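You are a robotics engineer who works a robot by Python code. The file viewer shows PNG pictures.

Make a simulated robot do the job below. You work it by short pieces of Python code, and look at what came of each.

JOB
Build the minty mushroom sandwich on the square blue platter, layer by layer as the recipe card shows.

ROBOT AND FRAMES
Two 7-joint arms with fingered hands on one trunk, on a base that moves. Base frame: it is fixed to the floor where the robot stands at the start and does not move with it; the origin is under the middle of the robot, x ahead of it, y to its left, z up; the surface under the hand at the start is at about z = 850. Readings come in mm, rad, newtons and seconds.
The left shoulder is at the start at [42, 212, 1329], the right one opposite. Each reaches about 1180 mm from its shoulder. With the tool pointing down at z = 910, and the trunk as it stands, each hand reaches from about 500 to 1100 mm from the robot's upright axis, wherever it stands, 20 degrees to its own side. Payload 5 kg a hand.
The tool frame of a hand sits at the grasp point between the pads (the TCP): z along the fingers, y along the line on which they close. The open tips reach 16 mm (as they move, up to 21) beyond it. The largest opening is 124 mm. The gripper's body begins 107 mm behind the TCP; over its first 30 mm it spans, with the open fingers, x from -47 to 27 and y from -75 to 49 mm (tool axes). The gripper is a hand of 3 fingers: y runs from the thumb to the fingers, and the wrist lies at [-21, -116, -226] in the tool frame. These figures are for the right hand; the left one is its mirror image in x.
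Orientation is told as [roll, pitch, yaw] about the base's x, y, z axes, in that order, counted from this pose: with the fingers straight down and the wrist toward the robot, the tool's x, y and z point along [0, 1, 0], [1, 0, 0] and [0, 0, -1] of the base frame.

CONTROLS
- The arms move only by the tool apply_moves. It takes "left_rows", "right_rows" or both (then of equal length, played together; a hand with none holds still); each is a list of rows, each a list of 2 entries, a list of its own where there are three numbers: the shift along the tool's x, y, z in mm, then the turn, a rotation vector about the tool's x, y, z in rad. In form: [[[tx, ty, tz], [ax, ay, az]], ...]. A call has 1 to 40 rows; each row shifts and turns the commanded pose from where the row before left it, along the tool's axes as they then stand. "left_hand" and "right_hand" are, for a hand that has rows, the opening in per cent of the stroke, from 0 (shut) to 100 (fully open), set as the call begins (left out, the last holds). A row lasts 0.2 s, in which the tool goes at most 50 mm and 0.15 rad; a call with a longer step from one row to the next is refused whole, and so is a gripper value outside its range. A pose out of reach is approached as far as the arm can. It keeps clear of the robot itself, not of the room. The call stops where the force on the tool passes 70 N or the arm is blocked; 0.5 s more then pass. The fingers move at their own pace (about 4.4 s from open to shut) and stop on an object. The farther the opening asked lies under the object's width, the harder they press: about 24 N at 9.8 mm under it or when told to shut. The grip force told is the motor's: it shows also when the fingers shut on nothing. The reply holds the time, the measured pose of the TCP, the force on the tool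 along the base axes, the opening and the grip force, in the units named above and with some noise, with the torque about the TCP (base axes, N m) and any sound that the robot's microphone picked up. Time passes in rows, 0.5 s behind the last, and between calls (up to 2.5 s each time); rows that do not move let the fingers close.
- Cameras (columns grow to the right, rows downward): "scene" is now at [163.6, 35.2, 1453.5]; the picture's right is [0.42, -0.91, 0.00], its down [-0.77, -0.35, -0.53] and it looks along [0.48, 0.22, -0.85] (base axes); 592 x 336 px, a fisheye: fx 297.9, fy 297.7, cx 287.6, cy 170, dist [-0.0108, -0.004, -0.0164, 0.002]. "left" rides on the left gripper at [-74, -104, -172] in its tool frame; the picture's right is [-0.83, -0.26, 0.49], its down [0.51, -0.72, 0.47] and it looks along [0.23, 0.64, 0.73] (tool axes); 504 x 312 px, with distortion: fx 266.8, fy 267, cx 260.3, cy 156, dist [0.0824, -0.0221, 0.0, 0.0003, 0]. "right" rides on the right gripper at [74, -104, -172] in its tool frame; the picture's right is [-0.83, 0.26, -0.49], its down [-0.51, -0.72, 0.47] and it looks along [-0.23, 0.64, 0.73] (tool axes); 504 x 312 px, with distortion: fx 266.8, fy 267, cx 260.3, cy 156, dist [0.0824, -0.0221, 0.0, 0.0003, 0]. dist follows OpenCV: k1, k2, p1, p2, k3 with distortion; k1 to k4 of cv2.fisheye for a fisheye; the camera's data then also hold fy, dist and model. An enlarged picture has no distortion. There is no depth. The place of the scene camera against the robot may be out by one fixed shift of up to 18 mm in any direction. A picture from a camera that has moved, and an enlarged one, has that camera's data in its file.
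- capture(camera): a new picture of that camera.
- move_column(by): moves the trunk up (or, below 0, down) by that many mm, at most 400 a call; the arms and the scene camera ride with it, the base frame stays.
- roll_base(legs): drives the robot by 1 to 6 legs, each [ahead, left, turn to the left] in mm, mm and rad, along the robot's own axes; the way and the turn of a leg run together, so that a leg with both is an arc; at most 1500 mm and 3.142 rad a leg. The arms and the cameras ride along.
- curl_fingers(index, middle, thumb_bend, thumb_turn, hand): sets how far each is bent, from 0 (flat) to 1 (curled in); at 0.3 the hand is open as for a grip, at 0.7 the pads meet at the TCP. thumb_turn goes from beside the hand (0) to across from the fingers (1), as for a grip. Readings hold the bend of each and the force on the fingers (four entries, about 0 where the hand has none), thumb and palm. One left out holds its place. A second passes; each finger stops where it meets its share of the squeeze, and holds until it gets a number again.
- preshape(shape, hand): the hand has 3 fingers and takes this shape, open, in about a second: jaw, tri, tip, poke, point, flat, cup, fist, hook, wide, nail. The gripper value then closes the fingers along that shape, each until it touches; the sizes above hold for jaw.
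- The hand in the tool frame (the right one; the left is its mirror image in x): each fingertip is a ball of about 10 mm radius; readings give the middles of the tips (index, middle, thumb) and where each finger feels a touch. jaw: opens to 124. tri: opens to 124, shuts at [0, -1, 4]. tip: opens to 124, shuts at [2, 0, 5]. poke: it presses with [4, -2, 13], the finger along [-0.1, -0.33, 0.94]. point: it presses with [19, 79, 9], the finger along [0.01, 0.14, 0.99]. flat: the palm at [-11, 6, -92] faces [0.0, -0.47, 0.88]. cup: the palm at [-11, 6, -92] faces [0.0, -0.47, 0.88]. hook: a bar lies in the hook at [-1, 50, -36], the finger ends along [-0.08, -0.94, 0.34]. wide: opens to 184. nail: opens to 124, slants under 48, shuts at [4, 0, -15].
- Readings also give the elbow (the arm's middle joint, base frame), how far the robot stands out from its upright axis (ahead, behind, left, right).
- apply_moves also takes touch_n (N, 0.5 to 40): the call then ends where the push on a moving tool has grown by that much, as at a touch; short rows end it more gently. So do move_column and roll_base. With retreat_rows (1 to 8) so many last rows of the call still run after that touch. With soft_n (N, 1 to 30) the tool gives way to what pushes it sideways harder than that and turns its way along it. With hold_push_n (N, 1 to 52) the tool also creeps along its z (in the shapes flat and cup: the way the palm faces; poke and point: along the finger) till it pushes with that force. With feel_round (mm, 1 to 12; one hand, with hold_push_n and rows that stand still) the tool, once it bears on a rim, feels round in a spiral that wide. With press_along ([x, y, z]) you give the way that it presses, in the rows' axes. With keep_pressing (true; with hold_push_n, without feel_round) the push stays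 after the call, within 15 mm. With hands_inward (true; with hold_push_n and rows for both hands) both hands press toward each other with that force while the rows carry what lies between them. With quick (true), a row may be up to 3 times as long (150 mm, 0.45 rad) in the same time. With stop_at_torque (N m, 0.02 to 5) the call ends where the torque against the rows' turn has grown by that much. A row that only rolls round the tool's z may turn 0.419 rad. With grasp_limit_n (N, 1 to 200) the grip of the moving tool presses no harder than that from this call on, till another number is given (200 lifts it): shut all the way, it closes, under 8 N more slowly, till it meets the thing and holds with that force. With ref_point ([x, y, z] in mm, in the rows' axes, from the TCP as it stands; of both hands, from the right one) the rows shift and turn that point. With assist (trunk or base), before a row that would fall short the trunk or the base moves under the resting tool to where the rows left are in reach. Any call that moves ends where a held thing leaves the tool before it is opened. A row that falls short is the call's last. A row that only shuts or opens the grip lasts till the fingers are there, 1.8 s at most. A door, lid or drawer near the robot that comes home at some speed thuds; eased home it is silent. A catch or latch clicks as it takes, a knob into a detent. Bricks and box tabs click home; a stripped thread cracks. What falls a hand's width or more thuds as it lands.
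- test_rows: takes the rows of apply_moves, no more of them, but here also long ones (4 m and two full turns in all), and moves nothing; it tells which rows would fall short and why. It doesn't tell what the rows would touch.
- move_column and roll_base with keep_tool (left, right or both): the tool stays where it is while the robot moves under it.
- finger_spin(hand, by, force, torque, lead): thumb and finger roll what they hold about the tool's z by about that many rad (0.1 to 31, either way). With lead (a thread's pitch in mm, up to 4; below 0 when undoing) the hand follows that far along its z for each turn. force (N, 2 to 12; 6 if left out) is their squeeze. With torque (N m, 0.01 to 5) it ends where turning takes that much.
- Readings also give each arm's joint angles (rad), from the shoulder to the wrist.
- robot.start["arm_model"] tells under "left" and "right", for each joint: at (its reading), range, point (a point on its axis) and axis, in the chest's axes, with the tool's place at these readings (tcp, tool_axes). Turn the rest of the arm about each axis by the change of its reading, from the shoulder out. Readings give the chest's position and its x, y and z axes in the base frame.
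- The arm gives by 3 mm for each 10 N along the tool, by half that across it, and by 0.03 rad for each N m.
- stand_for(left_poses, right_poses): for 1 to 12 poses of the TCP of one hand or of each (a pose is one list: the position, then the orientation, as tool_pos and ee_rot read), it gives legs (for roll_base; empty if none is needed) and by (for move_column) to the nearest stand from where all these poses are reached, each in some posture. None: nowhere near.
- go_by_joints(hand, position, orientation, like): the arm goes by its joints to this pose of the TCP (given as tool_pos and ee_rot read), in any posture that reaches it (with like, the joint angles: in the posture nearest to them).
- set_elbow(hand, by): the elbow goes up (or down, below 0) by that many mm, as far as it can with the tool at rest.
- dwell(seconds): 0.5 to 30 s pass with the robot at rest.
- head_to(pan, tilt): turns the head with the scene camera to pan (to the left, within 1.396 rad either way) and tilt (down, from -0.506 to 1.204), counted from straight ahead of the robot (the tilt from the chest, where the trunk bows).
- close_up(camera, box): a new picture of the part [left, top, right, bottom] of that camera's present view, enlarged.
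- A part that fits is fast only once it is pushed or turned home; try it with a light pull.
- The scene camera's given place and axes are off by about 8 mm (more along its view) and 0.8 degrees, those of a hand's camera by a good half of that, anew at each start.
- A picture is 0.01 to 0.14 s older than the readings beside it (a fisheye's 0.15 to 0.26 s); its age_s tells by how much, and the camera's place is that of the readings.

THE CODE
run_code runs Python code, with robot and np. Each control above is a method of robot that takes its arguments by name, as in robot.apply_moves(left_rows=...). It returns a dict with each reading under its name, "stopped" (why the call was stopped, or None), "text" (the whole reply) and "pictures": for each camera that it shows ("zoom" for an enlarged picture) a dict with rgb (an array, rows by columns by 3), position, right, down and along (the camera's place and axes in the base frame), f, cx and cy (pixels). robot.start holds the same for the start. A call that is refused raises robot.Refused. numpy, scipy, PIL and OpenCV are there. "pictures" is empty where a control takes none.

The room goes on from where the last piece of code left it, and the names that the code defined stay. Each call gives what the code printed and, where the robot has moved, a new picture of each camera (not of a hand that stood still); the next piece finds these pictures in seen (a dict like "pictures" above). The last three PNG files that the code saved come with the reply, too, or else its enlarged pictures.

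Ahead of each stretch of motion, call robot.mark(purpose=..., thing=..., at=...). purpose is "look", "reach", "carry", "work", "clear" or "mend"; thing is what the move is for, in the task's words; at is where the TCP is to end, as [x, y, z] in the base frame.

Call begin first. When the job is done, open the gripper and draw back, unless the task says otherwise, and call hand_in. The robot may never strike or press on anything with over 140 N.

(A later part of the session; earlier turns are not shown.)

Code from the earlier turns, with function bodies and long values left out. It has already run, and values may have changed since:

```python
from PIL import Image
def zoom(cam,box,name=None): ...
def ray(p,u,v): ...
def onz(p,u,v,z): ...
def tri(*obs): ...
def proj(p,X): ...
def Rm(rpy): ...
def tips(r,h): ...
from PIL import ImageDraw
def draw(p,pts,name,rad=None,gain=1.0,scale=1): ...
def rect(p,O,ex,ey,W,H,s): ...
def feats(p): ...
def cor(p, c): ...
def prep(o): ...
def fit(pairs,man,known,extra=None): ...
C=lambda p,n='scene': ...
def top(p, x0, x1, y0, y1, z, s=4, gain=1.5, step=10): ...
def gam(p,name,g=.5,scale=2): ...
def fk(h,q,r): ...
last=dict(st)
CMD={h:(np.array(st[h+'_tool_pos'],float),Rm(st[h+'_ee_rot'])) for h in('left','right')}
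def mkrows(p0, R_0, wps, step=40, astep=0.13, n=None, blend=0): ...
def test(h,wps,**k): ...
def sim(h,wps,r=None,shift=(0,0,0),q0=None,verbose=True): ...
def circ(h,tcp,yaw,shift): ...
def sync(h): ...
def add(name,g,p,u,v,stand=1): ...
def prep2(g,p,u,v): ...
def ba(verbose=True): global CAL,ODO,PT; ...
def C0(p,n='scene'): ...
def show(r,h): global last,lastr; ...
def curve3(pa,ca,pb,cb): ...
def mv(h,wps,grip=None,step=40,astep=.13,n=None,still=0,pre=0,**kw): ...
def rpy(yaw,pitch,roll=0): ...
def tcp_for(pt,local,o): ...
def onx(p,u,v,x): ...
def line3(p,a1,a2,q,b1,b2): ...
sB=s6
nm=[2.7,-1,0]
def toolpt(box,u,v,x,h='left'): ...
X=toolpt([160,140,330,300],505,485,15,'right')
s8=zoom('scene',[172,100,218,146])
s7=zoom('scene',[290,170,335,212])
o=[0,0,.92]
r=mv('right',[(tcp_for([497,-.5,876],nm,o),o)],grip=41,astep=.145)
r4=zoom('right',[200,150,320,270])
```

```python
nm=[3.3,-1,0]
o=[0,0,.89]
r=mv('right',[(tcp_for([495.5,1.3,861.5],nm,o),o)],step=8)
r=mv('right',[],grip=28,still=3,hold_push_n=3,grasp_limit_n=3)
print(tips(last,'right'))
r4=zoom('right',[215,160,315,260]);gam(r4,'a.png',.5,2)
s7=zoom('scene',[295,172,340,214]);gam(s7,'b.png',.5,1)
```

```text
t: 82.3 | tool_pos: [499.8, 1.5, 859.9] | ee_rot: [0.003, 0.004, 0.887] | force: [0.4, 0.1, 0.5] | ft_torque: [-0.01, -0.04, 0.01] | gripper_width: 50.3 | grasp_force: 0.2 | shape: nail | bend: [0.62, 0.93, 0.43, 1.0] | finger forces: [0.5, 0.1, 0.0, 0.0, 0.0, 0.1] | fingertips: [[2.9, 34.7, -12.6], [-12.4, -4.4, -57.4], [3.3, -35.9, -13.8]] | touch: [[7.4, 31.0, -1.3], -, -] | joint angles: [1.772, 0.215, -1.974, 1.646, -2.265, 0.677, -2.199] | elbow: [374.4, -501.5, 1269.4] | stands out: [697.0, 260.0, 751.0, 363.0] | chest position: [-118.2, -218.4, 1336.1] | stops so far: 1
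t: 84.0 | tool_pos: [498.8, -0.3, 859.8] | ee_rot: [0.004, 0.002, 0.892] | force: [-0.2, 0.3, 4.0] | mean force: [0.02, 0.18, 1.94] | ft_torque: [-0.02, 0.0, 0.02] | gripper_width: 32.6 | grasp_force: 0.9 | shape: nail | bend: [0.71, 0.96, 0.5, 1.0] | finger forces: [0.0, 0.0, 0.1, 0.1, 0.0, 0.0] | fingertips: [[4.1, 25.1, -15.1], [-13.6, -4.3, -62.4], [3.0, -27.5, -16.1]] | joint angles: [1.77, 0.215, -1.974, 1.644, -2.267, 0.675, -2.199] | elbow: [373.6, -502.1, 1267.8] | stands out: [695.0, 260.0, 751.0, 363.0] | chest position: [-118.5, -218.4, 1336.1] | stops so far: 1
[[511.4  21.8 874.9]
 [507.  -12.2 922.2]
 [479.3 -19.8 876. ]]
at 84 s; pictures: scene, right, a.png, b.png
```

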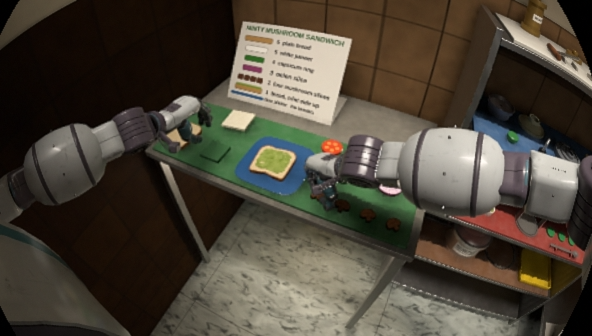

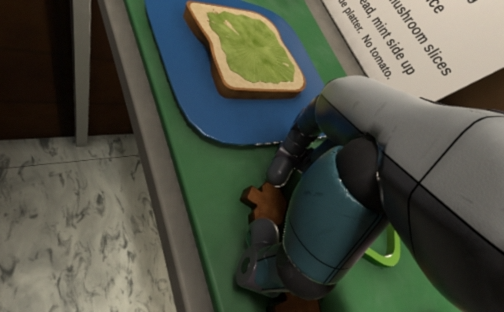

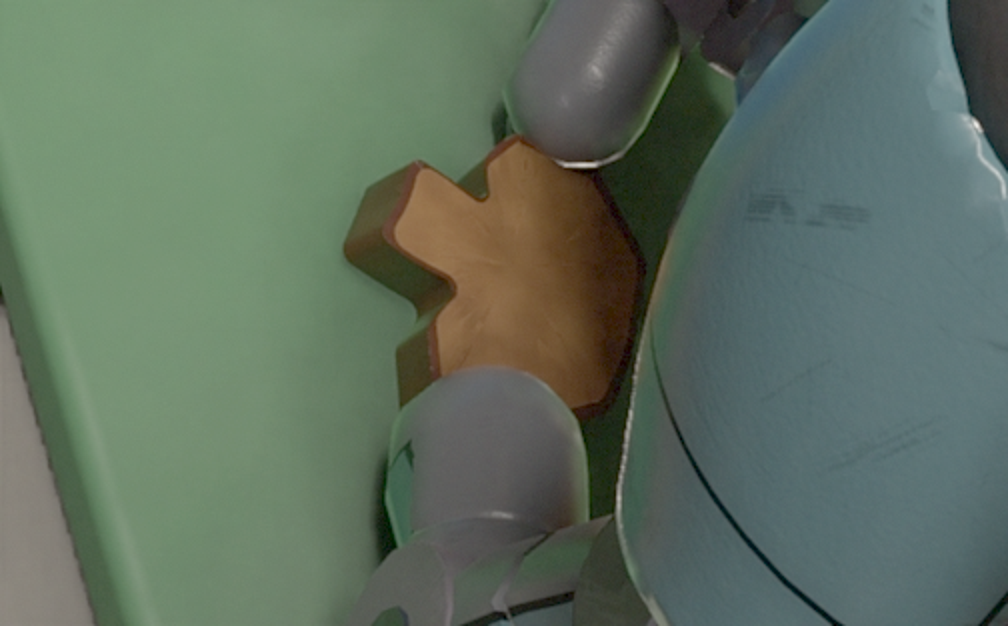

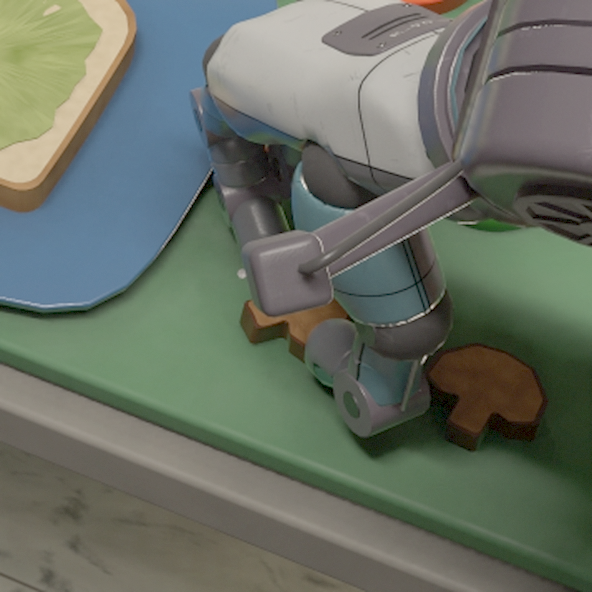

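```python
robot.mark(purpose='carry',thing='mushroom slice 1',at=[558,185,880])
p,R=CMD['right'];o=last['right_ee_rot']
r=mv('right',[(p+[0,0,28],o)],step=9.5)
r4=zoom('right',[215,160,315,260]);gam(r4,'a.png',.5,2)
hv=robot.capture(camera='right')['pictures']['right']
Image.fromarray(np.hstack([np.array(top(p,470,610,90,230,881,4)) for p in(C(sB,'scene1'),C(hv,'right'))])).save('c.png')
```

```text
t: 84.9 | tool_pos: [498.8, -0.1, 885.3] | ee_rot: [0.004, 0.002, 0.892] | force: [0.4, 0.0, 0.3] | ft_torque: [0.03, 0.0, -0.03] | gripper_width: 34.2 | grasp_force: 0.0 | shape: nail | bend: [0.7, 0.93, 0.5, 1.0] | finger forces: [0.0, 0.0, 0.1, 0.0, 0.1, 0.0] | fingertips: [[3.8, 27.0, -14.0], [-13.7, -4.3, -56.9], [3.0, -27.8, -16.6]] | joint angles: [1.806, 0.225, -1.962, 1.672, -2.229, 0.695, -2.21] | elbow: [373.2, -504.8, 1285.9] | stands out: [695.0, 260.0, 751.0, 366.0] | chest position: [-118.3, -218.2, 1336.1] | stops so far: 1 | stopped in row 3 (right hand): the held thing left the tool; the commanded pose is now the measured one
at 85 s; pictures: scene, right, a.png, c.png
```

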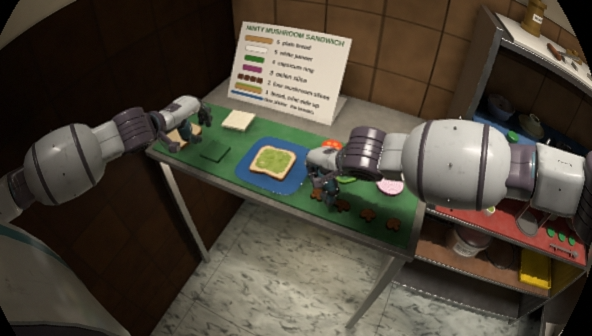

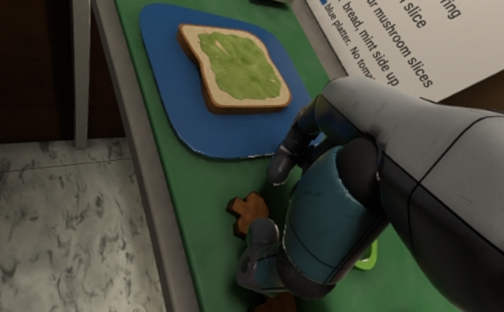

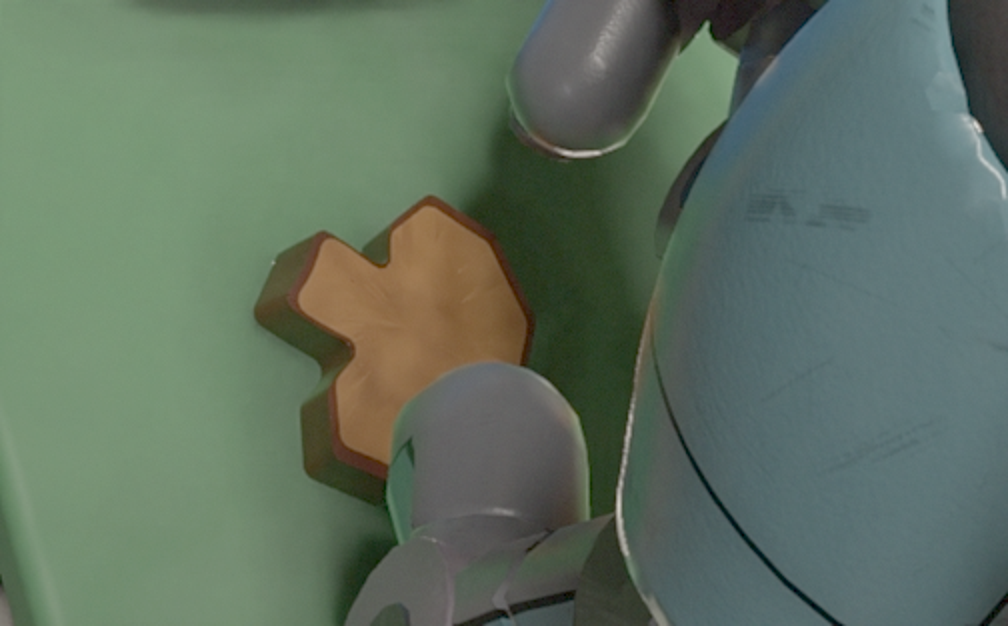

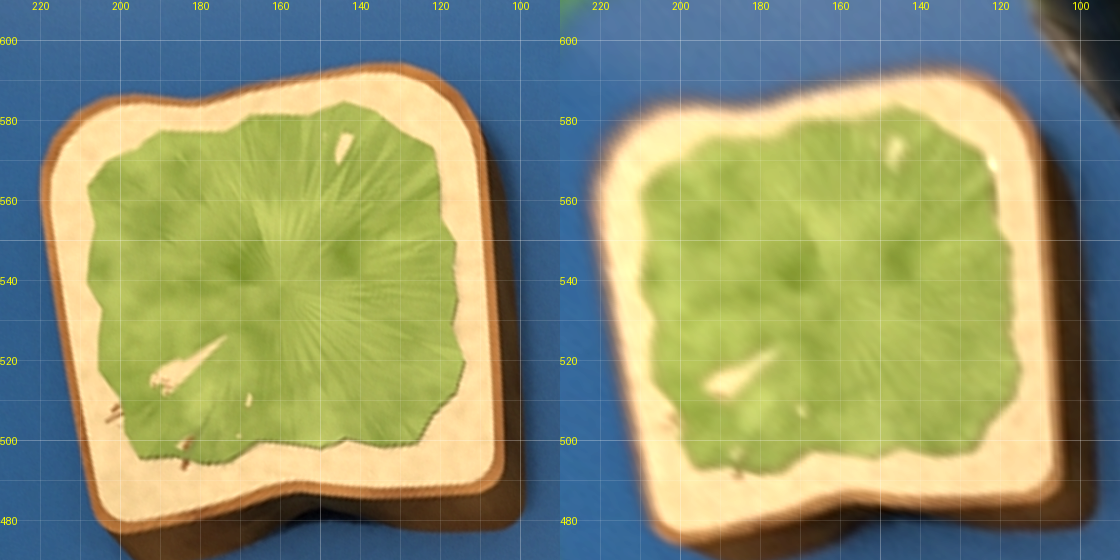

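```python
top(C(r4,'right'),455,530,-35,40,870,8,gain=2.5).save('c.png')
robot.mark(purpose='mend',thing='mushroom slice 1: grip lower',at=[499,0,858])
o=[0,-.025,.89];nm=[3.3,-.7,-14.5]
r=mv('right',[(tcp_for([495.3,1.3,873],nm,o),o)],grip=36.5,step=7.5)
r=mv('right',[],still=3,hold_push_n=6)
print(tips(last,'right'))
r4=zoom('right',[215,160,315,260]);gam(r4,'b.png',.5,2)
r=mv('right',[],grip=29.5,still=2,hold_push_n=6,grasp_limit_n=3)
print(tips(last,'right'))
r4=zoom('right',[215,160,315,260]);gam(r4,'a.png',.5,2)
```

```text
t: 86.2 | tool_pos: [499.0, -0.7, 859.8] | ee_rot: [-0.003, -0.021, 0.893] | force: [-0.7, -0.4, 0.0] | ft_torque: [-0.03, 0.01, 0.01] | gripper_width: 44.6 | grasp_force: 0.0 | shape: nail | bend: [0.65, 0.93, 0.47, 1.0] | finger forces: [0.0, 0.0, 0.0, 0.0, 0.1, 0.0] | fingertips: [[3.1, 32.4, -13.9], [-13.7, -4.3, -56.9], [3.5, -33.0, -16.3]] | joint angles: [1.754, 0.227, -1.962, 1.656, -2.316, 0.677, -2.18] | elbow: [371.2, -506.8, 1260.4] | stands out: [696.0, 260.0, 751.0, 368.0] | chest position: [-118.0, -218.2, 1336.1] | stops so far: 1
t: 87.2 | tool_pos: [499.6, 1.1, 855.9] | ee_rot: [0.0, -0.027, 0.89] | force: [-0.4, -1.6, 7.2] | mean force: [0.54, -0.37, 4.22] | ft_torque: [0.08, 0.03, 0.01] | gripper_width: 45.1 | grasp_force: 0.0 | shape: nail | bend: [0.66, 0.93, 0.46, 1.0] | finger forces: [3.7, 0.0, 0.0, 0.0, 2.9, 0.1] | fingertips: [[3.0, 32.1, -15.0], [-13.7, -4.3, -56.9], [3.5, -33.0, -16.3]] | touch: [[8.3, 27.1, -4.8], -, [3.1, -33.5, -5.1]] | joint angles: [1.747, 0.229, -1.96, 1.653, -2.33, 0.674, -2.173] | elbow: [369.8, -509.0, 1255.7] | stands out: [696.0, 260.0, 750.0, 369.0] | chest position: [-118.8, -219.0, 1334.3] | stops so far: 1
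[[517.2  27.6 871.8]
 [506.6 -12.1 912.7]
 [475.8 -22.7 871.3]]
t: 88.1 | tool_pos: [499.7, 1.4, 855.9] | ee_rot: [-0.001, -0.025, 0.891] | force: [-0.2, 0.0, 4.1] | mean force: [0.53, -0.67, 5.69] | ft_torque: [0.0, 0.01, -0.03] | gripper_width: 42.6 | grasp_force: 2.9 | shape: nail | bend: [0.67, 0.96, 0.49, 1.0] | finger forces: [2.0, 0.0, 0.1, 0.1, 2.6, 0.1] | fingertips: [[3.9, 30.5, -15.3], [-12.5, -4.0, -62.0], [3.3, -31.7, -17.0]] | touch: [[8.8, 25.8, -5.2], -, [2.9, -32.7, -6.5]] | joint angles: [1.747, 0.227, -1.96, 1.653, -2.327, 0.674, -2.175] | elbow: [368.6, -505.8, 1258.4] | stands out: [696.0, 260.0, 751.0, 368.0] | chest position: [-118.6, -218.9, 1334.1] | stops so far: 1
[[515.6  27.3 872. ]
 [505.9 -10.7 917.8]
 [476.9 -21.5 872.1]]
at 88 s; pictures: scene, right, c.png, b.png, a.png
```

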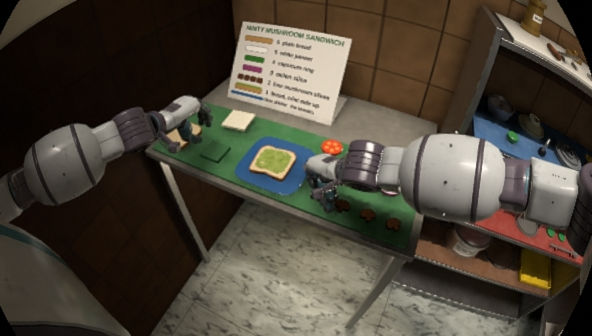

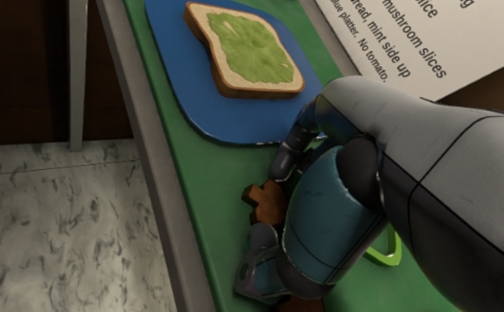

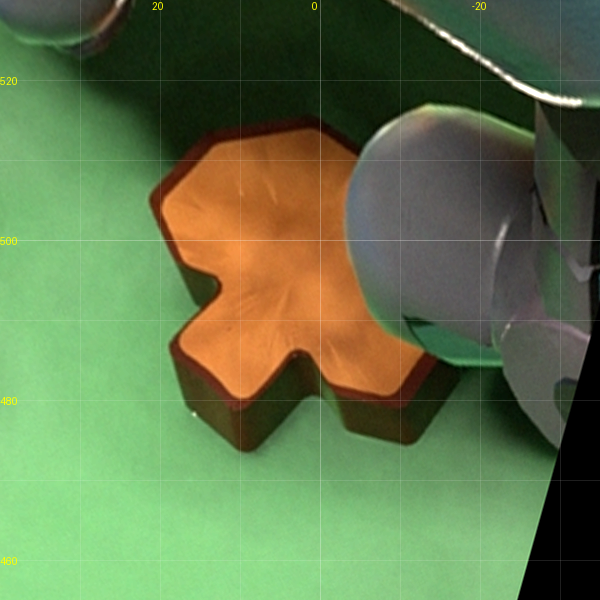

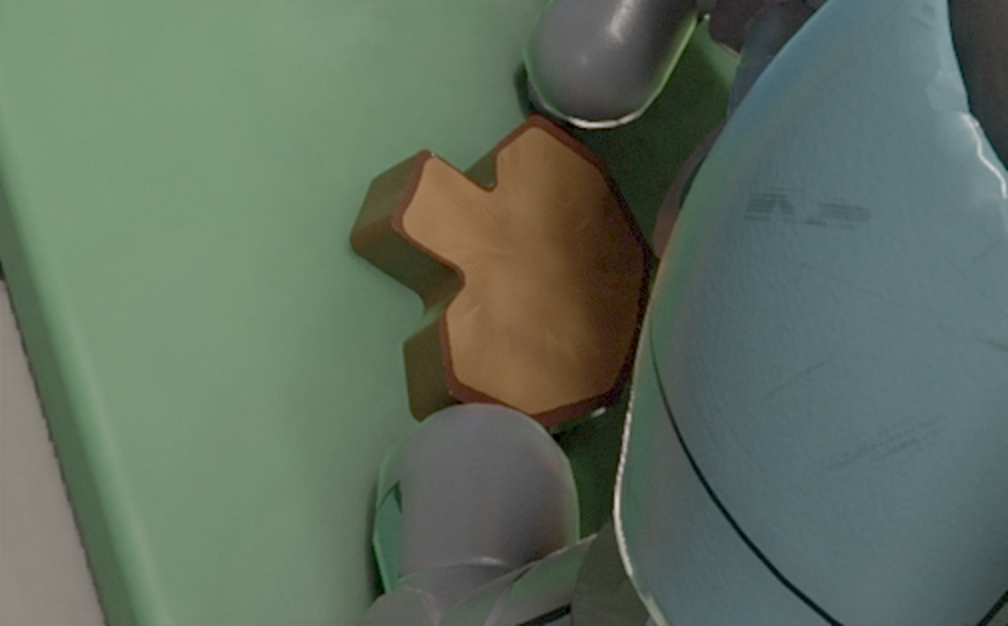

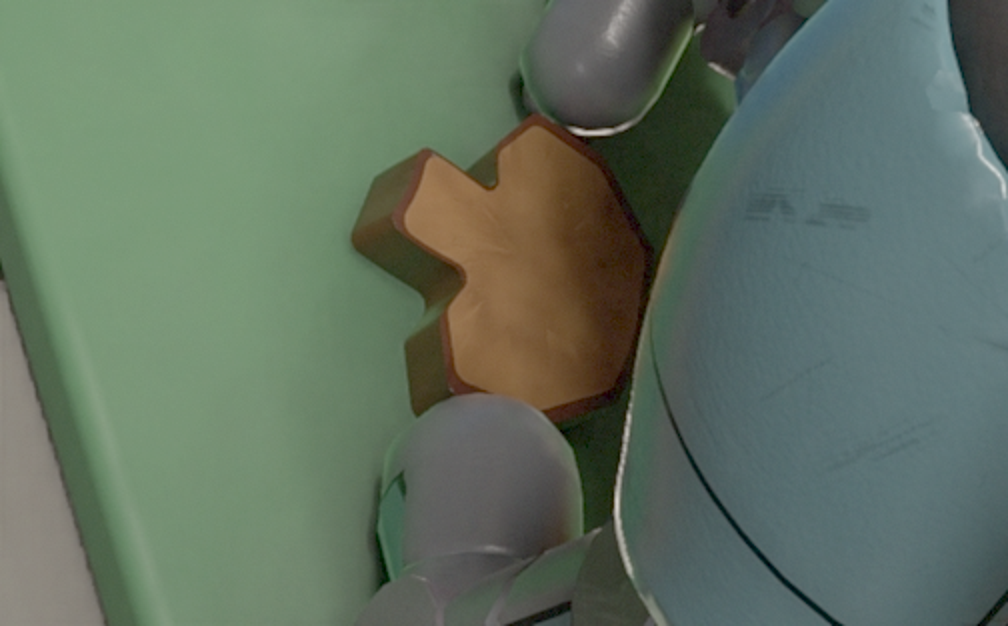

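```python
r=mv('right',[],grip=29,still=6,hold_push_n=3.5,grasp_limit_n=5)
print(tips(last,'right'))
r4=zoom('right',[215,160,315,260]);gam(r4,'a.png',.5,2)
```

```text
t: 89.8 | tool_pos: [499.5, 1.3, 855.5] | ee_rot: [-0.001, -0.025, 0.891] | force: [-0.1, -2.4, 3.7] | mean force: [-0.15, -0.28, 3.66] | ft_torque: [0.0, 0.04, 0.03] | gripper_width: 36.6 | grasp_force: 1.2 | shape: nail | bend: [0.7, 0.97, 0.5, 1.0] | finger forces: [1.2, 0.1, 0.1, 0.0, 1.7, 0.0] | fingertips: [[4.6, 27.5, -14.9], [-13.4, -4.4, -63.9], [3.8, -27.8, -16.8]] | touch: [[9.5, 21.5, -5.7], -, [3.2, -28.4, -6.1]] | joint angles: [1.747, 0.227, -1.96, 1.653, -2.327, 0.674, -2.175] | elbow: [368.6, -505.8, 1258.4] | stands out: [694.0, 260.0, 751.0, 368.0] | chest position: [-118.6, -218.9, 1334.2] | stops so far: 1
[[513.   25.3 871.1]
 [506.1 -11.7 919.3]
 [478.8 -18.2 871.6]]
at 90 s; pictures: scene, right, a.png
```

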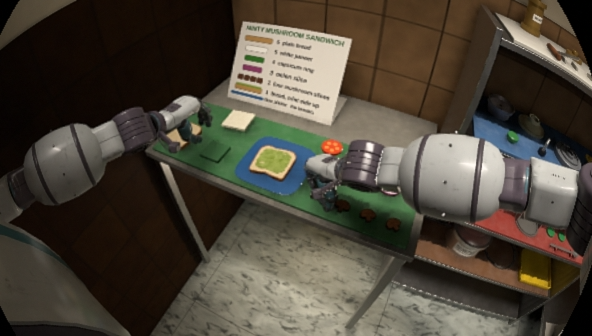

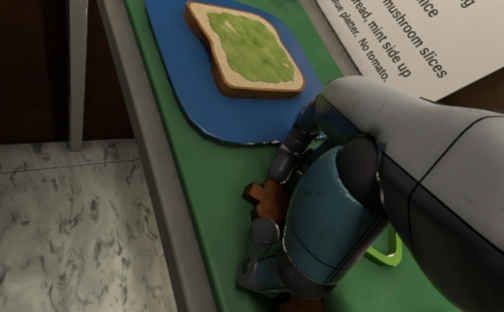

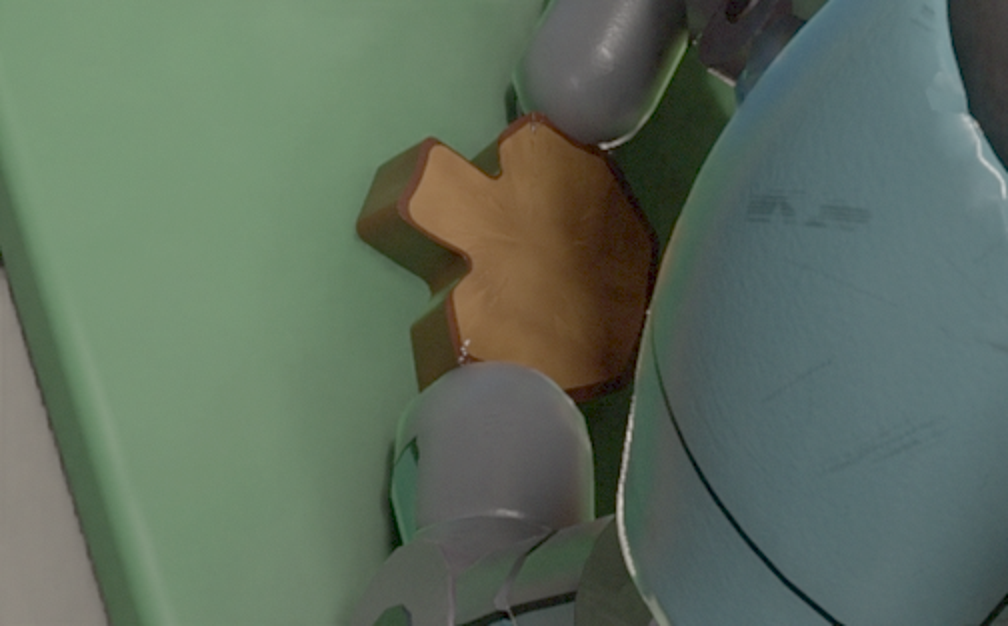

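```python
robot.mark(purpose='carry',thing='mushroom slice 1',at=[560,185,877])
p,R=CMD['right'];o=last['right_ee_rot']
r=mv('right',[(p+[0,0,30],o)],step=10.1)
r4=zoom('right',[215,160,315,260]);gam(r4,'a.png',.5,2)
```

```text
t: 90.8 | tool_pos: [498.9, 0.9, 884.6] | ee_rot: [-0.001, -0.025, 0.891] | force: [-0.8, -0.2, -0.1] | ft_torque: [0.03, 0.03, 0.0] | gripper_width: 35.5 | grasp_force: 0.8 | shape: nail | bend: [0.7, 0.94, 0.5, 1.0] | finger forces: [0.1, 0.0, 0.1, 0.0, 0.0, 0.1] | fingertips: [[4.4, 28.1, -14.1], [-13.7, -4.8, -59.1], [3.1, -28.6, -16.0]] | joint angles: [1.787, 0.236, -1.948, 1.686, -2.286, 0.695, -2.183] | elbow: [370.4, -509.1, 1275.5] | stands out: [694.0, 260.0, 751.0, 371.0] | chest position: [-118.3, -218.7, 1334.2] | stops so far: 1
at 91 s; pictures: scene, right, a.png
```

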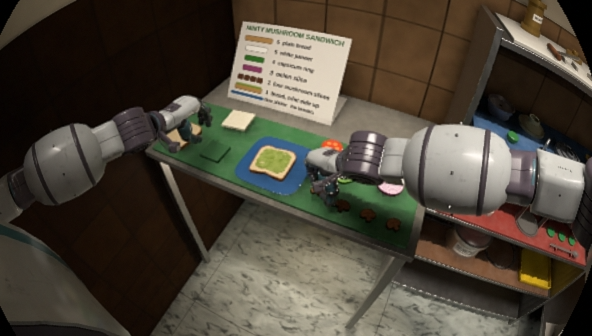

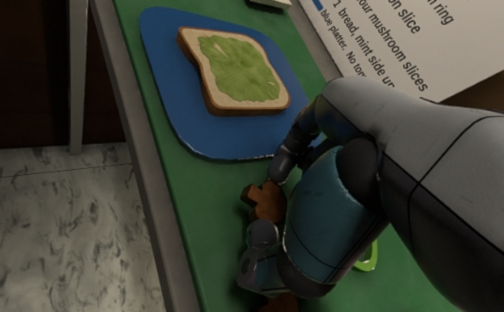

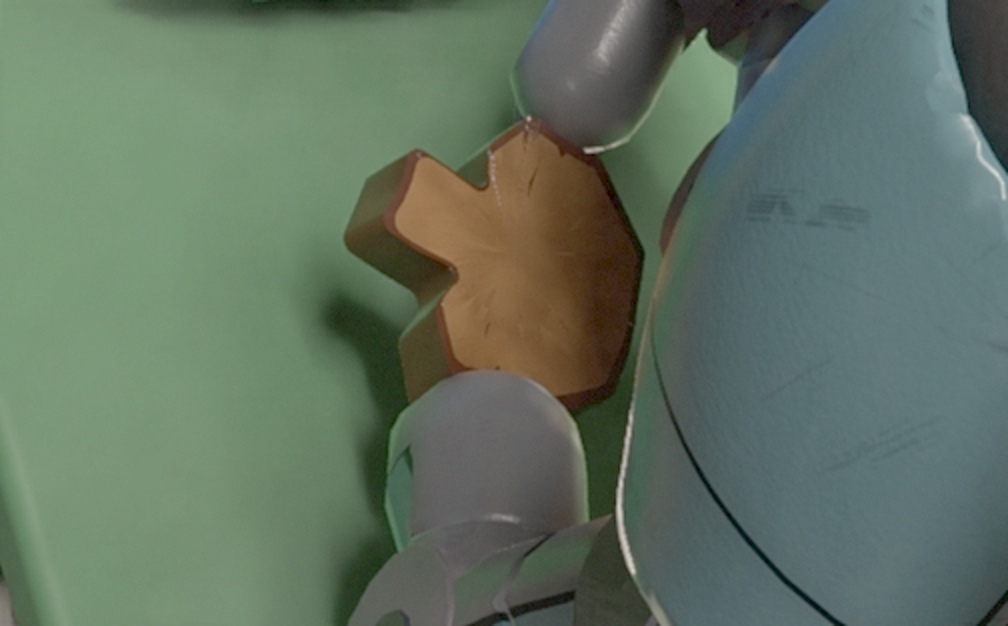

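```python
BC=np.array([536,159.]);BY=.11
def bq(a,b): return BC+np.array([a*np.cos(BY)-b*np.sin(BY),a*np.sin(BY)+b*np.cos(BY)])
nm=[3.7,-.4,-15]
def W(x,y,z,yaw,s=None):
    o=[0,-.025,yaw];return (tcp_for([x,y,z],nm,o),o) if s is None else (tcp_for([x,y,z],nm,o),o,s)
r=mv('right',[W(500,14,914,.89,18),W(554,170,915,.89,32),W(559.2,184.7,904,.89,16),W(559.2,184.7,893,.89,7)])
r4=zoom('right',[170,120,340,290]);gam(r4,'b.png',.6,2)
if not r['stopped']:
    robot.mark(purpose='clear',thing='mushroom slice 1',at=[562,183,900])
    r=mv('right',[W(559.2,184.7,918,.89,13)],grip=37,pre=1)
r4=zoom('right',[150,120,340,300]);gam(r4,'a.png',.6,2)
```

```text
t: 93.1 | tool_pos: [561.6, 180.9, 878.0] | ee_rot: [-0.001, -0.025, 0.891] | force: [0.7, 0.4, 1.5] | ft_torque: [-0.01, 0.01, 0.01] | gripper_width: 35.5 | grasp_force: 1.0 | shape: nail | bend: [0.7, 0.94, 0.5, 1.0] | finger forces: [0.0, 0.1, 0.0, 0.0, 0.0, 0.0] | fingertips: [[4.4, 28.1, -14.1], [-12.9, -3.9, -58.6], [3.1, -28.6, -16.0]] | joint angles: [1.578, -0.133, -1.677, 1.119, -2.154, 0.787, -2.574] | elbow: [349.6, -333.7, 1192.3] | stands out: [758.0, 260.0, 751.0, 286.0] | chest position: [-118.4, -218.9, 1334.2] | stops so far: 1
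t: 94.6 | tool_pos: [562.3, 181.6, 901.5] | ee_rot: [-0.001, -0.025, 0.891] | force: [-0.2, 0.4, 1.3] | ft_torque: [-0.01, -0.06, 0.01] | gripper_width: 45.0 | grasp_force: 0.1 | shape: nail | bend: [0.65, 0.93, 0.46, 1.0] | finger forces: [0.0, 0.0, 0.0, 0.0, 0.1, 0.0] | fingertips: [[3.0, 33.7, -13.4], [-13.1, -4.5, -57.2], [3.0, -32.7, -16.0]] | joint angles: [1.607, -0.124, -1.665, 1.15, -2.14, 0.813, -2.566] | elbow: [355.4, -338.7, 1203.9] | stands out: [759.0, 260.0, 751.0, 285.0] | chest position: [-117.5, -218.7, 1334.3] | stops so far: 1
at 95 s; pictures: scene, right, b.png, a.png
```

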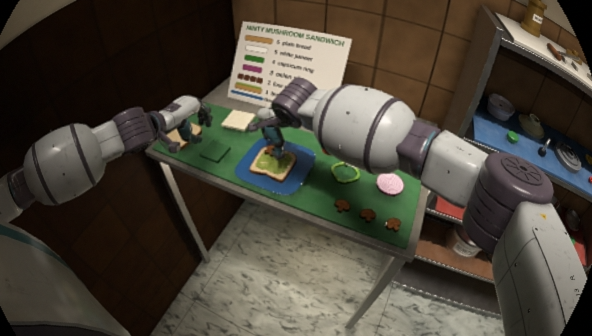

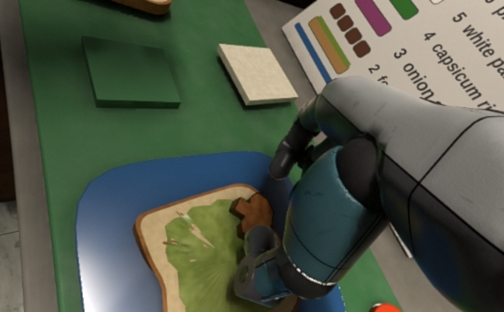

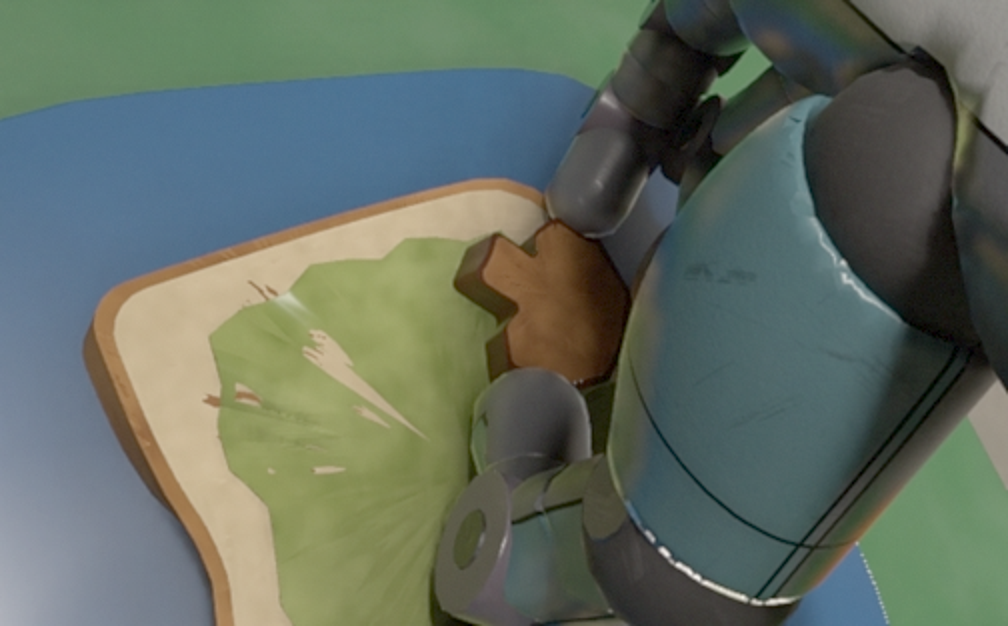

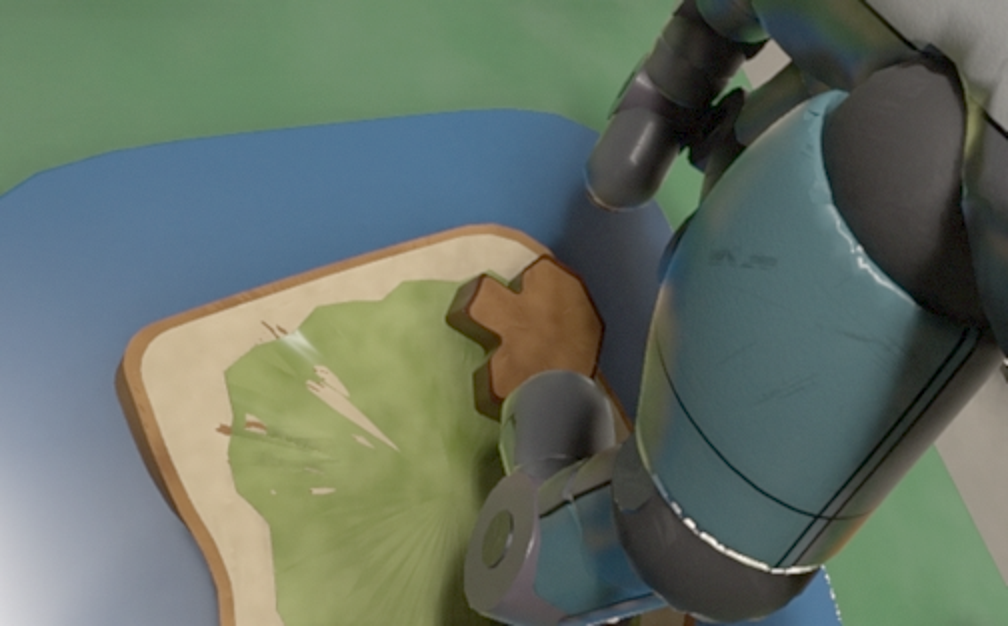

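```python
def check(cx,cy,z=872,box=[170,140,330,290]):
    global r4
    r4=zoom('right',box);im=top(C(r4,'right'),cx-40,cx+40,cy-40,cy+40,z,8,gain=2.5);d=ImageDraw.Draw(im)
    for t in tips(last,'right')[[0,2]]:
        u,v=(cy+40-t[1])*8,(cx+40-t[0])*8;d.ellipse([u-80,v-80,u+80,v+80],outline=(255,0,0));d.ellipse([u-3,v-3,u+3,v+3],fill=(255,0,0))
    T=tips(last,'right')[[0,2]];d.line([((cy+40-t[1])*8,(cx+40-t[0])*8) for t in T],fill=(255,0,0))
    im.save('c.png');print(T,T.mean(0))
robot.mark(purpose='reach',thing='mushroom slice 2',at=[499,-210,857])
r=mv('right',[W(530,-10,935,.05,42),W(501,-206.9,895,-.738,42)],astep=.145)
check(500,-205)
s6=zoom('scene',[228,120,318,205]);top(C(s6,'scene1'),470,610,90,230,891,4).save('b.png')
```

```text
t: 97.5 | tool_pos: [497.9, -211.9, 879.4] | ee_rot: [-0.004, -0.026, -0.741] | force: [0.0, 0.4, 0.3] | ft_torque: [-0.06, 0.07, 0.05] | gripper_width: 45.1 | grasp_force: 0.0 | shape: nail | bend: [0.65, 0.93, 0.46, 1.0] | finger forces: [0.1, 0.0, 0.0, 0.0, 0.0, 0.0] | fingertips: [[3.0, 33.7, -13.4], [-13.1, -4.5, -57.2], [3.0, -32.7, -16.0]] | joint angles: [1.686, 0.354, -1.857, 1.845, -2.335, 1.751, -0.822] | elbow: [352.0, -566.8, 1235.6] | stands out: [708.0, 260.0, 751.0, 423.0] | chest position: [-117.4, -218.2, 1334.8] | stops so far: 1
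[[ 524.6 -232.2  893.7]
 [ 475.5 -187.3  894.5]] [ 500.1 -209.7  894.1]
at 98 s; pictures: scene, right, c.png, b.png
```

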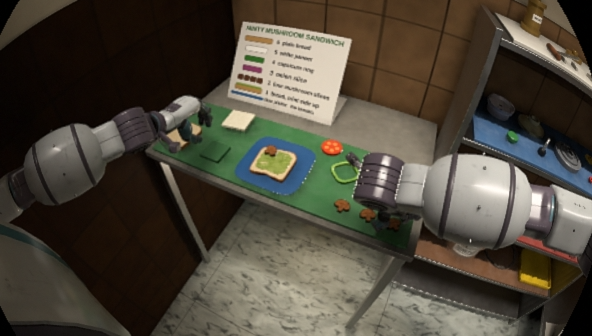

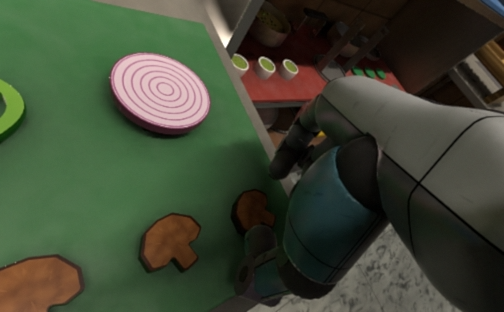

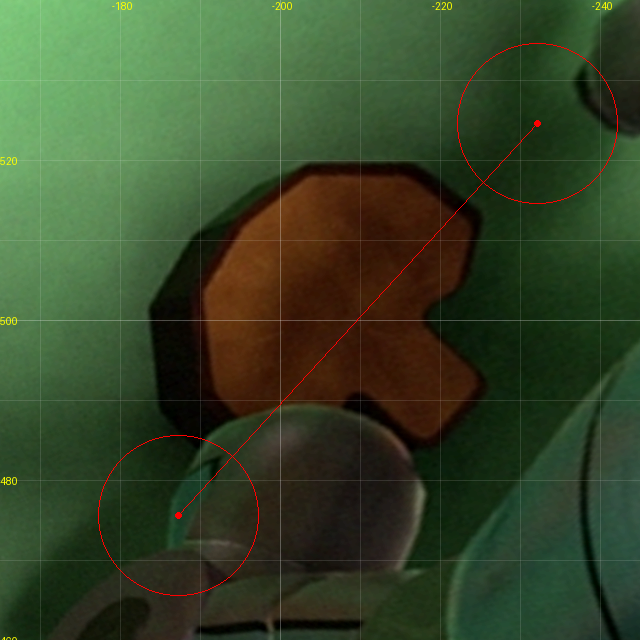

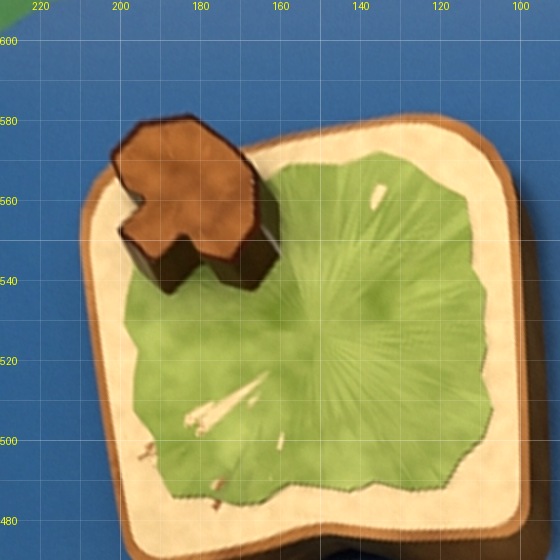

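```python
def pinch(x,y,yaw,g):
    r=mv('right',[W(x,y,872.5,yaw,9)])
    T=tips(last,'right')[[0,2]];print('mid',T.mean(0))
    r=mv('right',[],still=2,hold_push_n=5)
    print(tips(last,'right')[[0,2]])
    r=mv('right',[],grip=g,still=5,hold_push_n=3.5,grasp_limit_n=5)
    print(tips(last,'right')[[0,2]])
    gam(zoom('right',[215,160,315,260]),'a.png',.45,2)
pinch(501.5,-206,-.738,29)
```

```text
t: 98.5 | tool_pos: [499.8, -209.5, 857.4] | ee_rot: [-0.002, -0.026, -0.741] | force: [-0.3, -0.9, 1.0] | ft_torque: [0.0, -0.01, -0.01] | gripper_width: 45.0 | grasp_force: 0.2 | shape: nail | bend: [0.65, 0.93, 0.46, 1.0] | finger forces: [1.0, 0.1, 0.0, 0.0, 0.4, 0.0] | fingertips: [[3.0, 33.7, -13.4], [-13.1, -4.5, -57.2], [1.6, -34.4, -16.5]] | touch: [[8.4, 27.5, -3.8], -, [3.7, -33.5, -5.6]] | joint angles: [1.662, 0.346, -1.876, 1.817, -2.36, 1.724, -0.815] | elbow: [348.9, -561.1, 1222.2] | stands out: [708.0, 260.0, 751.0, 420.0] | chest position: [-117.7, -219.6, 1334.4] | stops so far: 1
mid [ 500.8 -207.3  872.3]
t: 99.3 | tool_pos: [499.6, -209.4, 857.0] | ee_rot: [0.002, -0.026, -0.739] | force: [0.3, -0.1, 5.7] | mean force: [-0.37, -0.53, 4.02] | ft_torque: [0.02, -0.06, 0.07] | gripper_width: 45.6 | grasp_force: 0.1 | shape: nail | bend: [0.65, 0.93, 0.46, 1.0] | finger forces: [2.4, 0.0, 0.1, 0.0, 2.3, 0.0] | fingertips: [[3.1, 33.2, -15.2], [-13.1, -4.5, -57.2], [3.3, -34.0, -16.0]] | touch: [[7.7, 28.1, -3.7], -, [2.6, -33.7, -5.3]] | joint angles: [1.662, 0.346, -1.876, 1.817, -2.361, 1.724, -0.815] | elbow: [348.9, -561.1, 1222.2] | stands out: [708.0, 260.0, 751.0, 420.0] | chest position: [-118.0, -219.6, 1334.4] | stops so far: 1
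[[ 525.9 -229.2  873.1]
 [ 476.4 -183.8  872.1]]
t: 101.2 | tool_pos: [498.1, -211.3, 856.7] | ee_rot: [-0.002, -0.027, -0.74] | force: [0.7, -0.5, 6.0] | mean force: [-0.6, 0.47, 3.07] | ft_torque: [0.06, 0.02, 0.01] | gripper_width: 35.8 | grasp_force: 1.3 | shape: nail | bend: [0.7, 0.96, 0.5, 1.0] | finger forces: [2.1, 0.1, 0.0, 0.0, 2.0, 0.1] | fingertips: [[3.8, 27.8, -14.5], [-13.2, -3.2, -61.7], [3.5, -28.5, -17.3]] | touch: [[8.7, 21.8, -4.9], -, [2.9, -27.3, -6.2]] | joint angles: [1.66, 0.346, -1.878, 1.817, -2.363, 1.724, -0.813] | elbow: [348.9, -561.1, 1222.2] | stands out: [705.0, 260.0, 751.0, 420.0] | chest position: [-118.2, -219.5, 1334.5] | stops so far: 1
[[ 520.9 -226.9  871.9]
 [ 479.1 -189.2  873.2]]
at 101 s; pictures: scene, right, a.png
```

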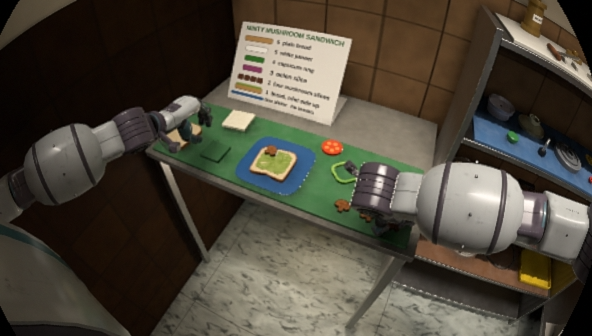

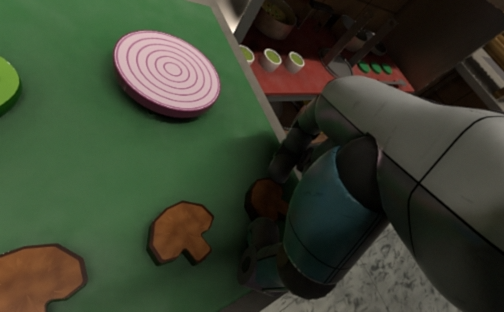

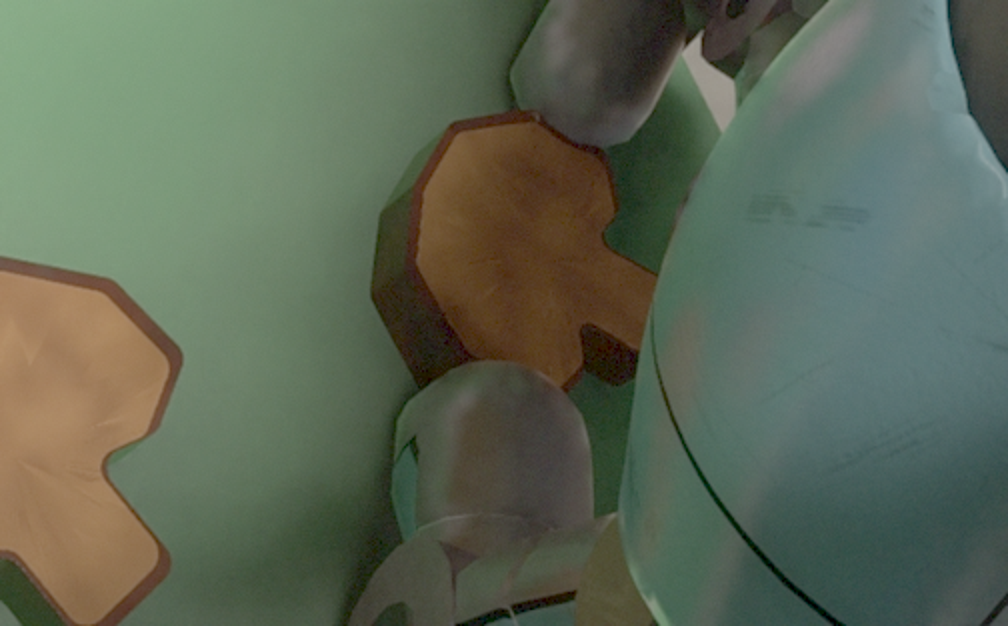

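```python
robot.mark(purpose='carry',thing='mushroom slice 2',at=[513,129,878])
r=mv('right',[W(500,-208,894,-.74,11),W(501,-190,912,-.73,20),W(514,112,915,-.68,36),W(515,131,905,-.67,17),W(515,132,893.5,-.67,7)])
r4=zoom('right',[150,120,340,290]);gam(r4,'b.png',.6,2)
if not r['stopped']:
    robot.mark(purpose='clear',thing='mushroom slice 2',at=[513,129,903])
    r=mv('right',[W(515,132,918,-.67,13)],grip=37,pre=1)
r4=zoom('right',[130,120,340,300]);gam(r4,'a.png',.6,2)
```

```text
t: 104.7 | tool_pos: [513.2, 130.3, 878.7] | ee_rot: [-0.001, -0.024, -0.671] | force: [0.4, 0.0, 1.5] | ft_torque: [0.02, -0.04, 0.03] | gripper_width: 36.0 | grasp_force: 0.6 | shape: nail | bend: [0.7, 0.94, 0.5, 1.0] | finger forces: [0.0, 0.0, 0.0, 0.1, 0.0, 0.1] | fingertips: [[3.7, 28.3, -13.9], [-13.0, -4.1, -58.6], [2.3, -27.9, -16.2]] | joint angles: [1.546, -0.342, -1.71, 1.058, -2.398, 1.756, -1.033] | elbow: [312.6, -236.9, 1184.8] | stands out: [723.0, 260.0, 751.0, 296.0] | chest position: [-117.6, -219.5, 1334.1] | stops so far: 1
t: 106.1 | tool_pos: [514.4, 129.5, 901.3] | ee_rot: [-0.001, -0.026, -0.671] | force: [-0.9, -0.8, 0.3] | ft_torque: [0.01, 0.05, -0.01] | gripper_width: 47.2 | grasp_force: 0.2 | shape: nail | bend: [0.64, 0.93, 0.45, 1.0] | finger forces: [0.0, 0.0, 0.1, 0.0, 0.0, 0.0] | fingertips: [[2.9, 33.2, -14.2], [-13.2, -5.8, -56.9], [3.4, -34.3, -16.1]] | joint angles: [1.576, -0.333, -1.693, 1.091, -2.381, 1.784, -1.031] | elbow: [320.6, -240.2, 1195.2] | stands out: [726.0, 260.0, 751.0, 296.0] | chest position: [-117.6, -219.7, 1334.1] | stops so far: 1
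at 106 s; pictures: scene, right, b.png, a.png
```

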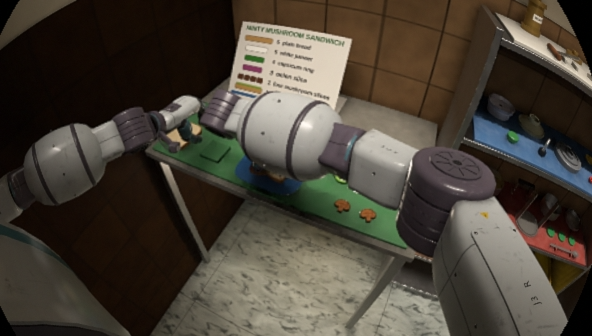

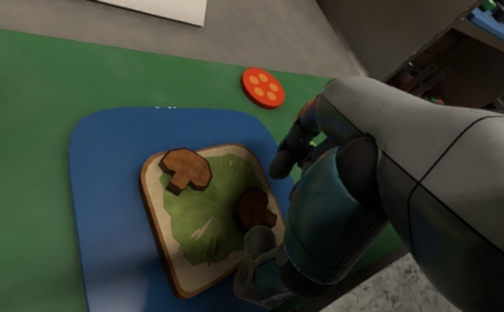

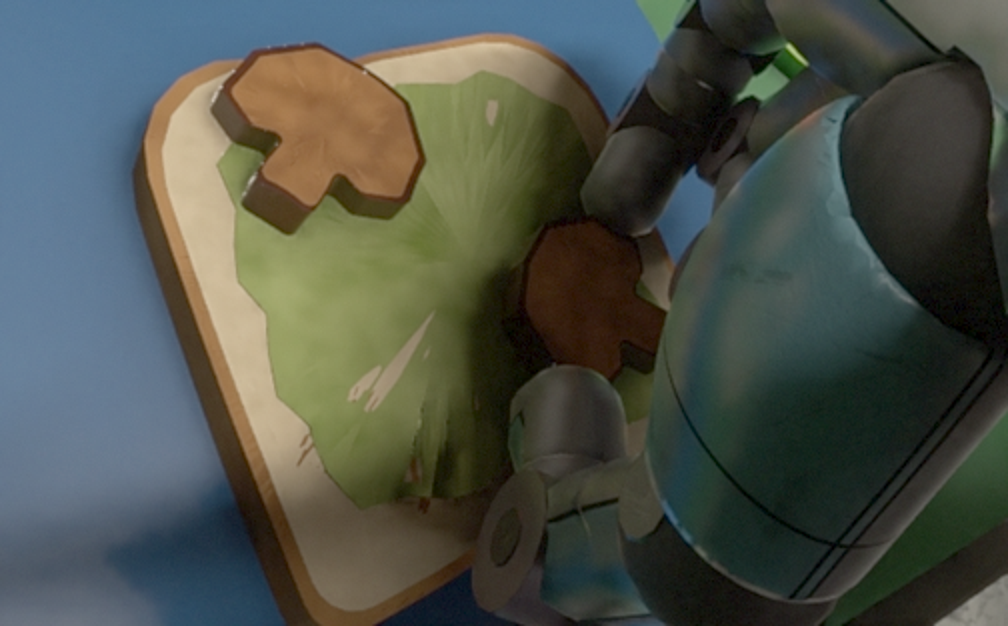

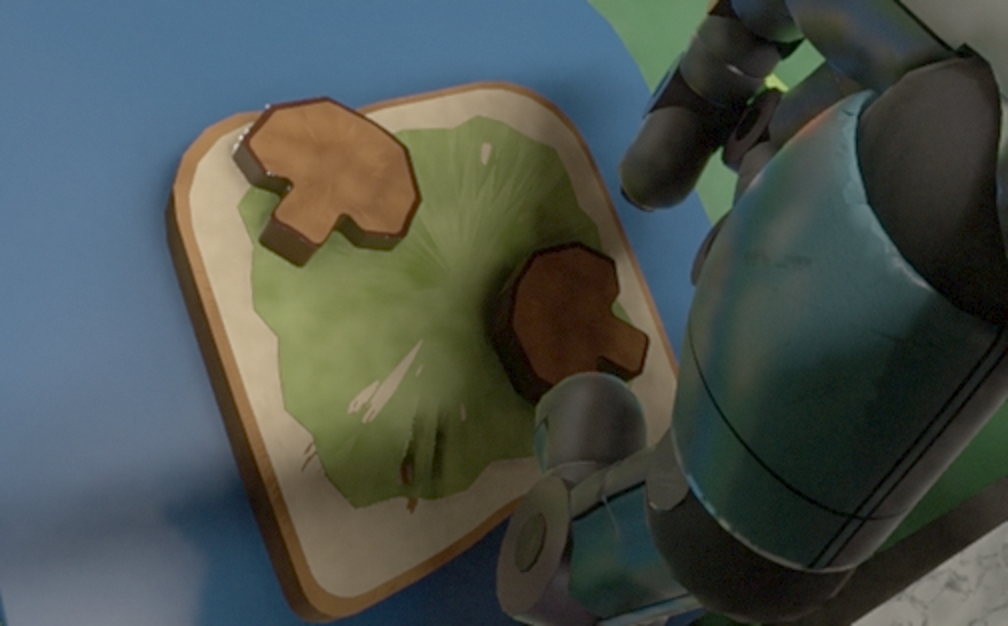

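```python
rP=r4
robot.mark(purpose='reach',thing='mushroom slice 3',at=[498,-141,857])
r=mv('right',[W(507,40,925,-.3,40),W(496.4,-137,893,.39,40)],grip=35.5,astep=.14)
check(496,-138)
s6=zoom('scene',[228,120,318,205])
Image.fromarray(np.hstack([np.array(top(p,470,610,90,230,892,4,gain=2)) for p in(C(s6,'scene1'),C(rP,'right'))])).save('b.png')
```

```text
t: 108.9 | tool_pos: [499.8, -139.9, 875.6] | ee_rot: [0.004, -0.028, 0.388] | force: [0.5, -0.5, 0.3] | ft_torque: [0.01, -0.03, -0.02] | gripper_width: 43.8 | grasp_force: 0.1 | shape: nail | bend: [0.66, 0.93, 0.47, 1.0] | finger forces: [0.1, 0.1, 0.0, 0.0, 0.1, 0.1] | fingertips: [[3.1, 31.8, -13.9], [-12.1, -3.1, -57.4], [3.3, -33.0, -15.4]] | joint angles: [1.693, 0.478, -1.881, 1.913, -2.564, 1.045, -1.73] | elbow: [333.8, -620.7, 1240.6] | stands out: [715.0, 260.0, 751.0, 484.0] | chest position: [-117.4, -219.1, 1334.4] | stops so far: 1
[[ 527.7 -125.2  890.4]
 [ 467.6 -149.5  890.1]] [ 497.7 -137.4  890.2]
at 109 s; pictures: scene, right, c.png, b.png
```

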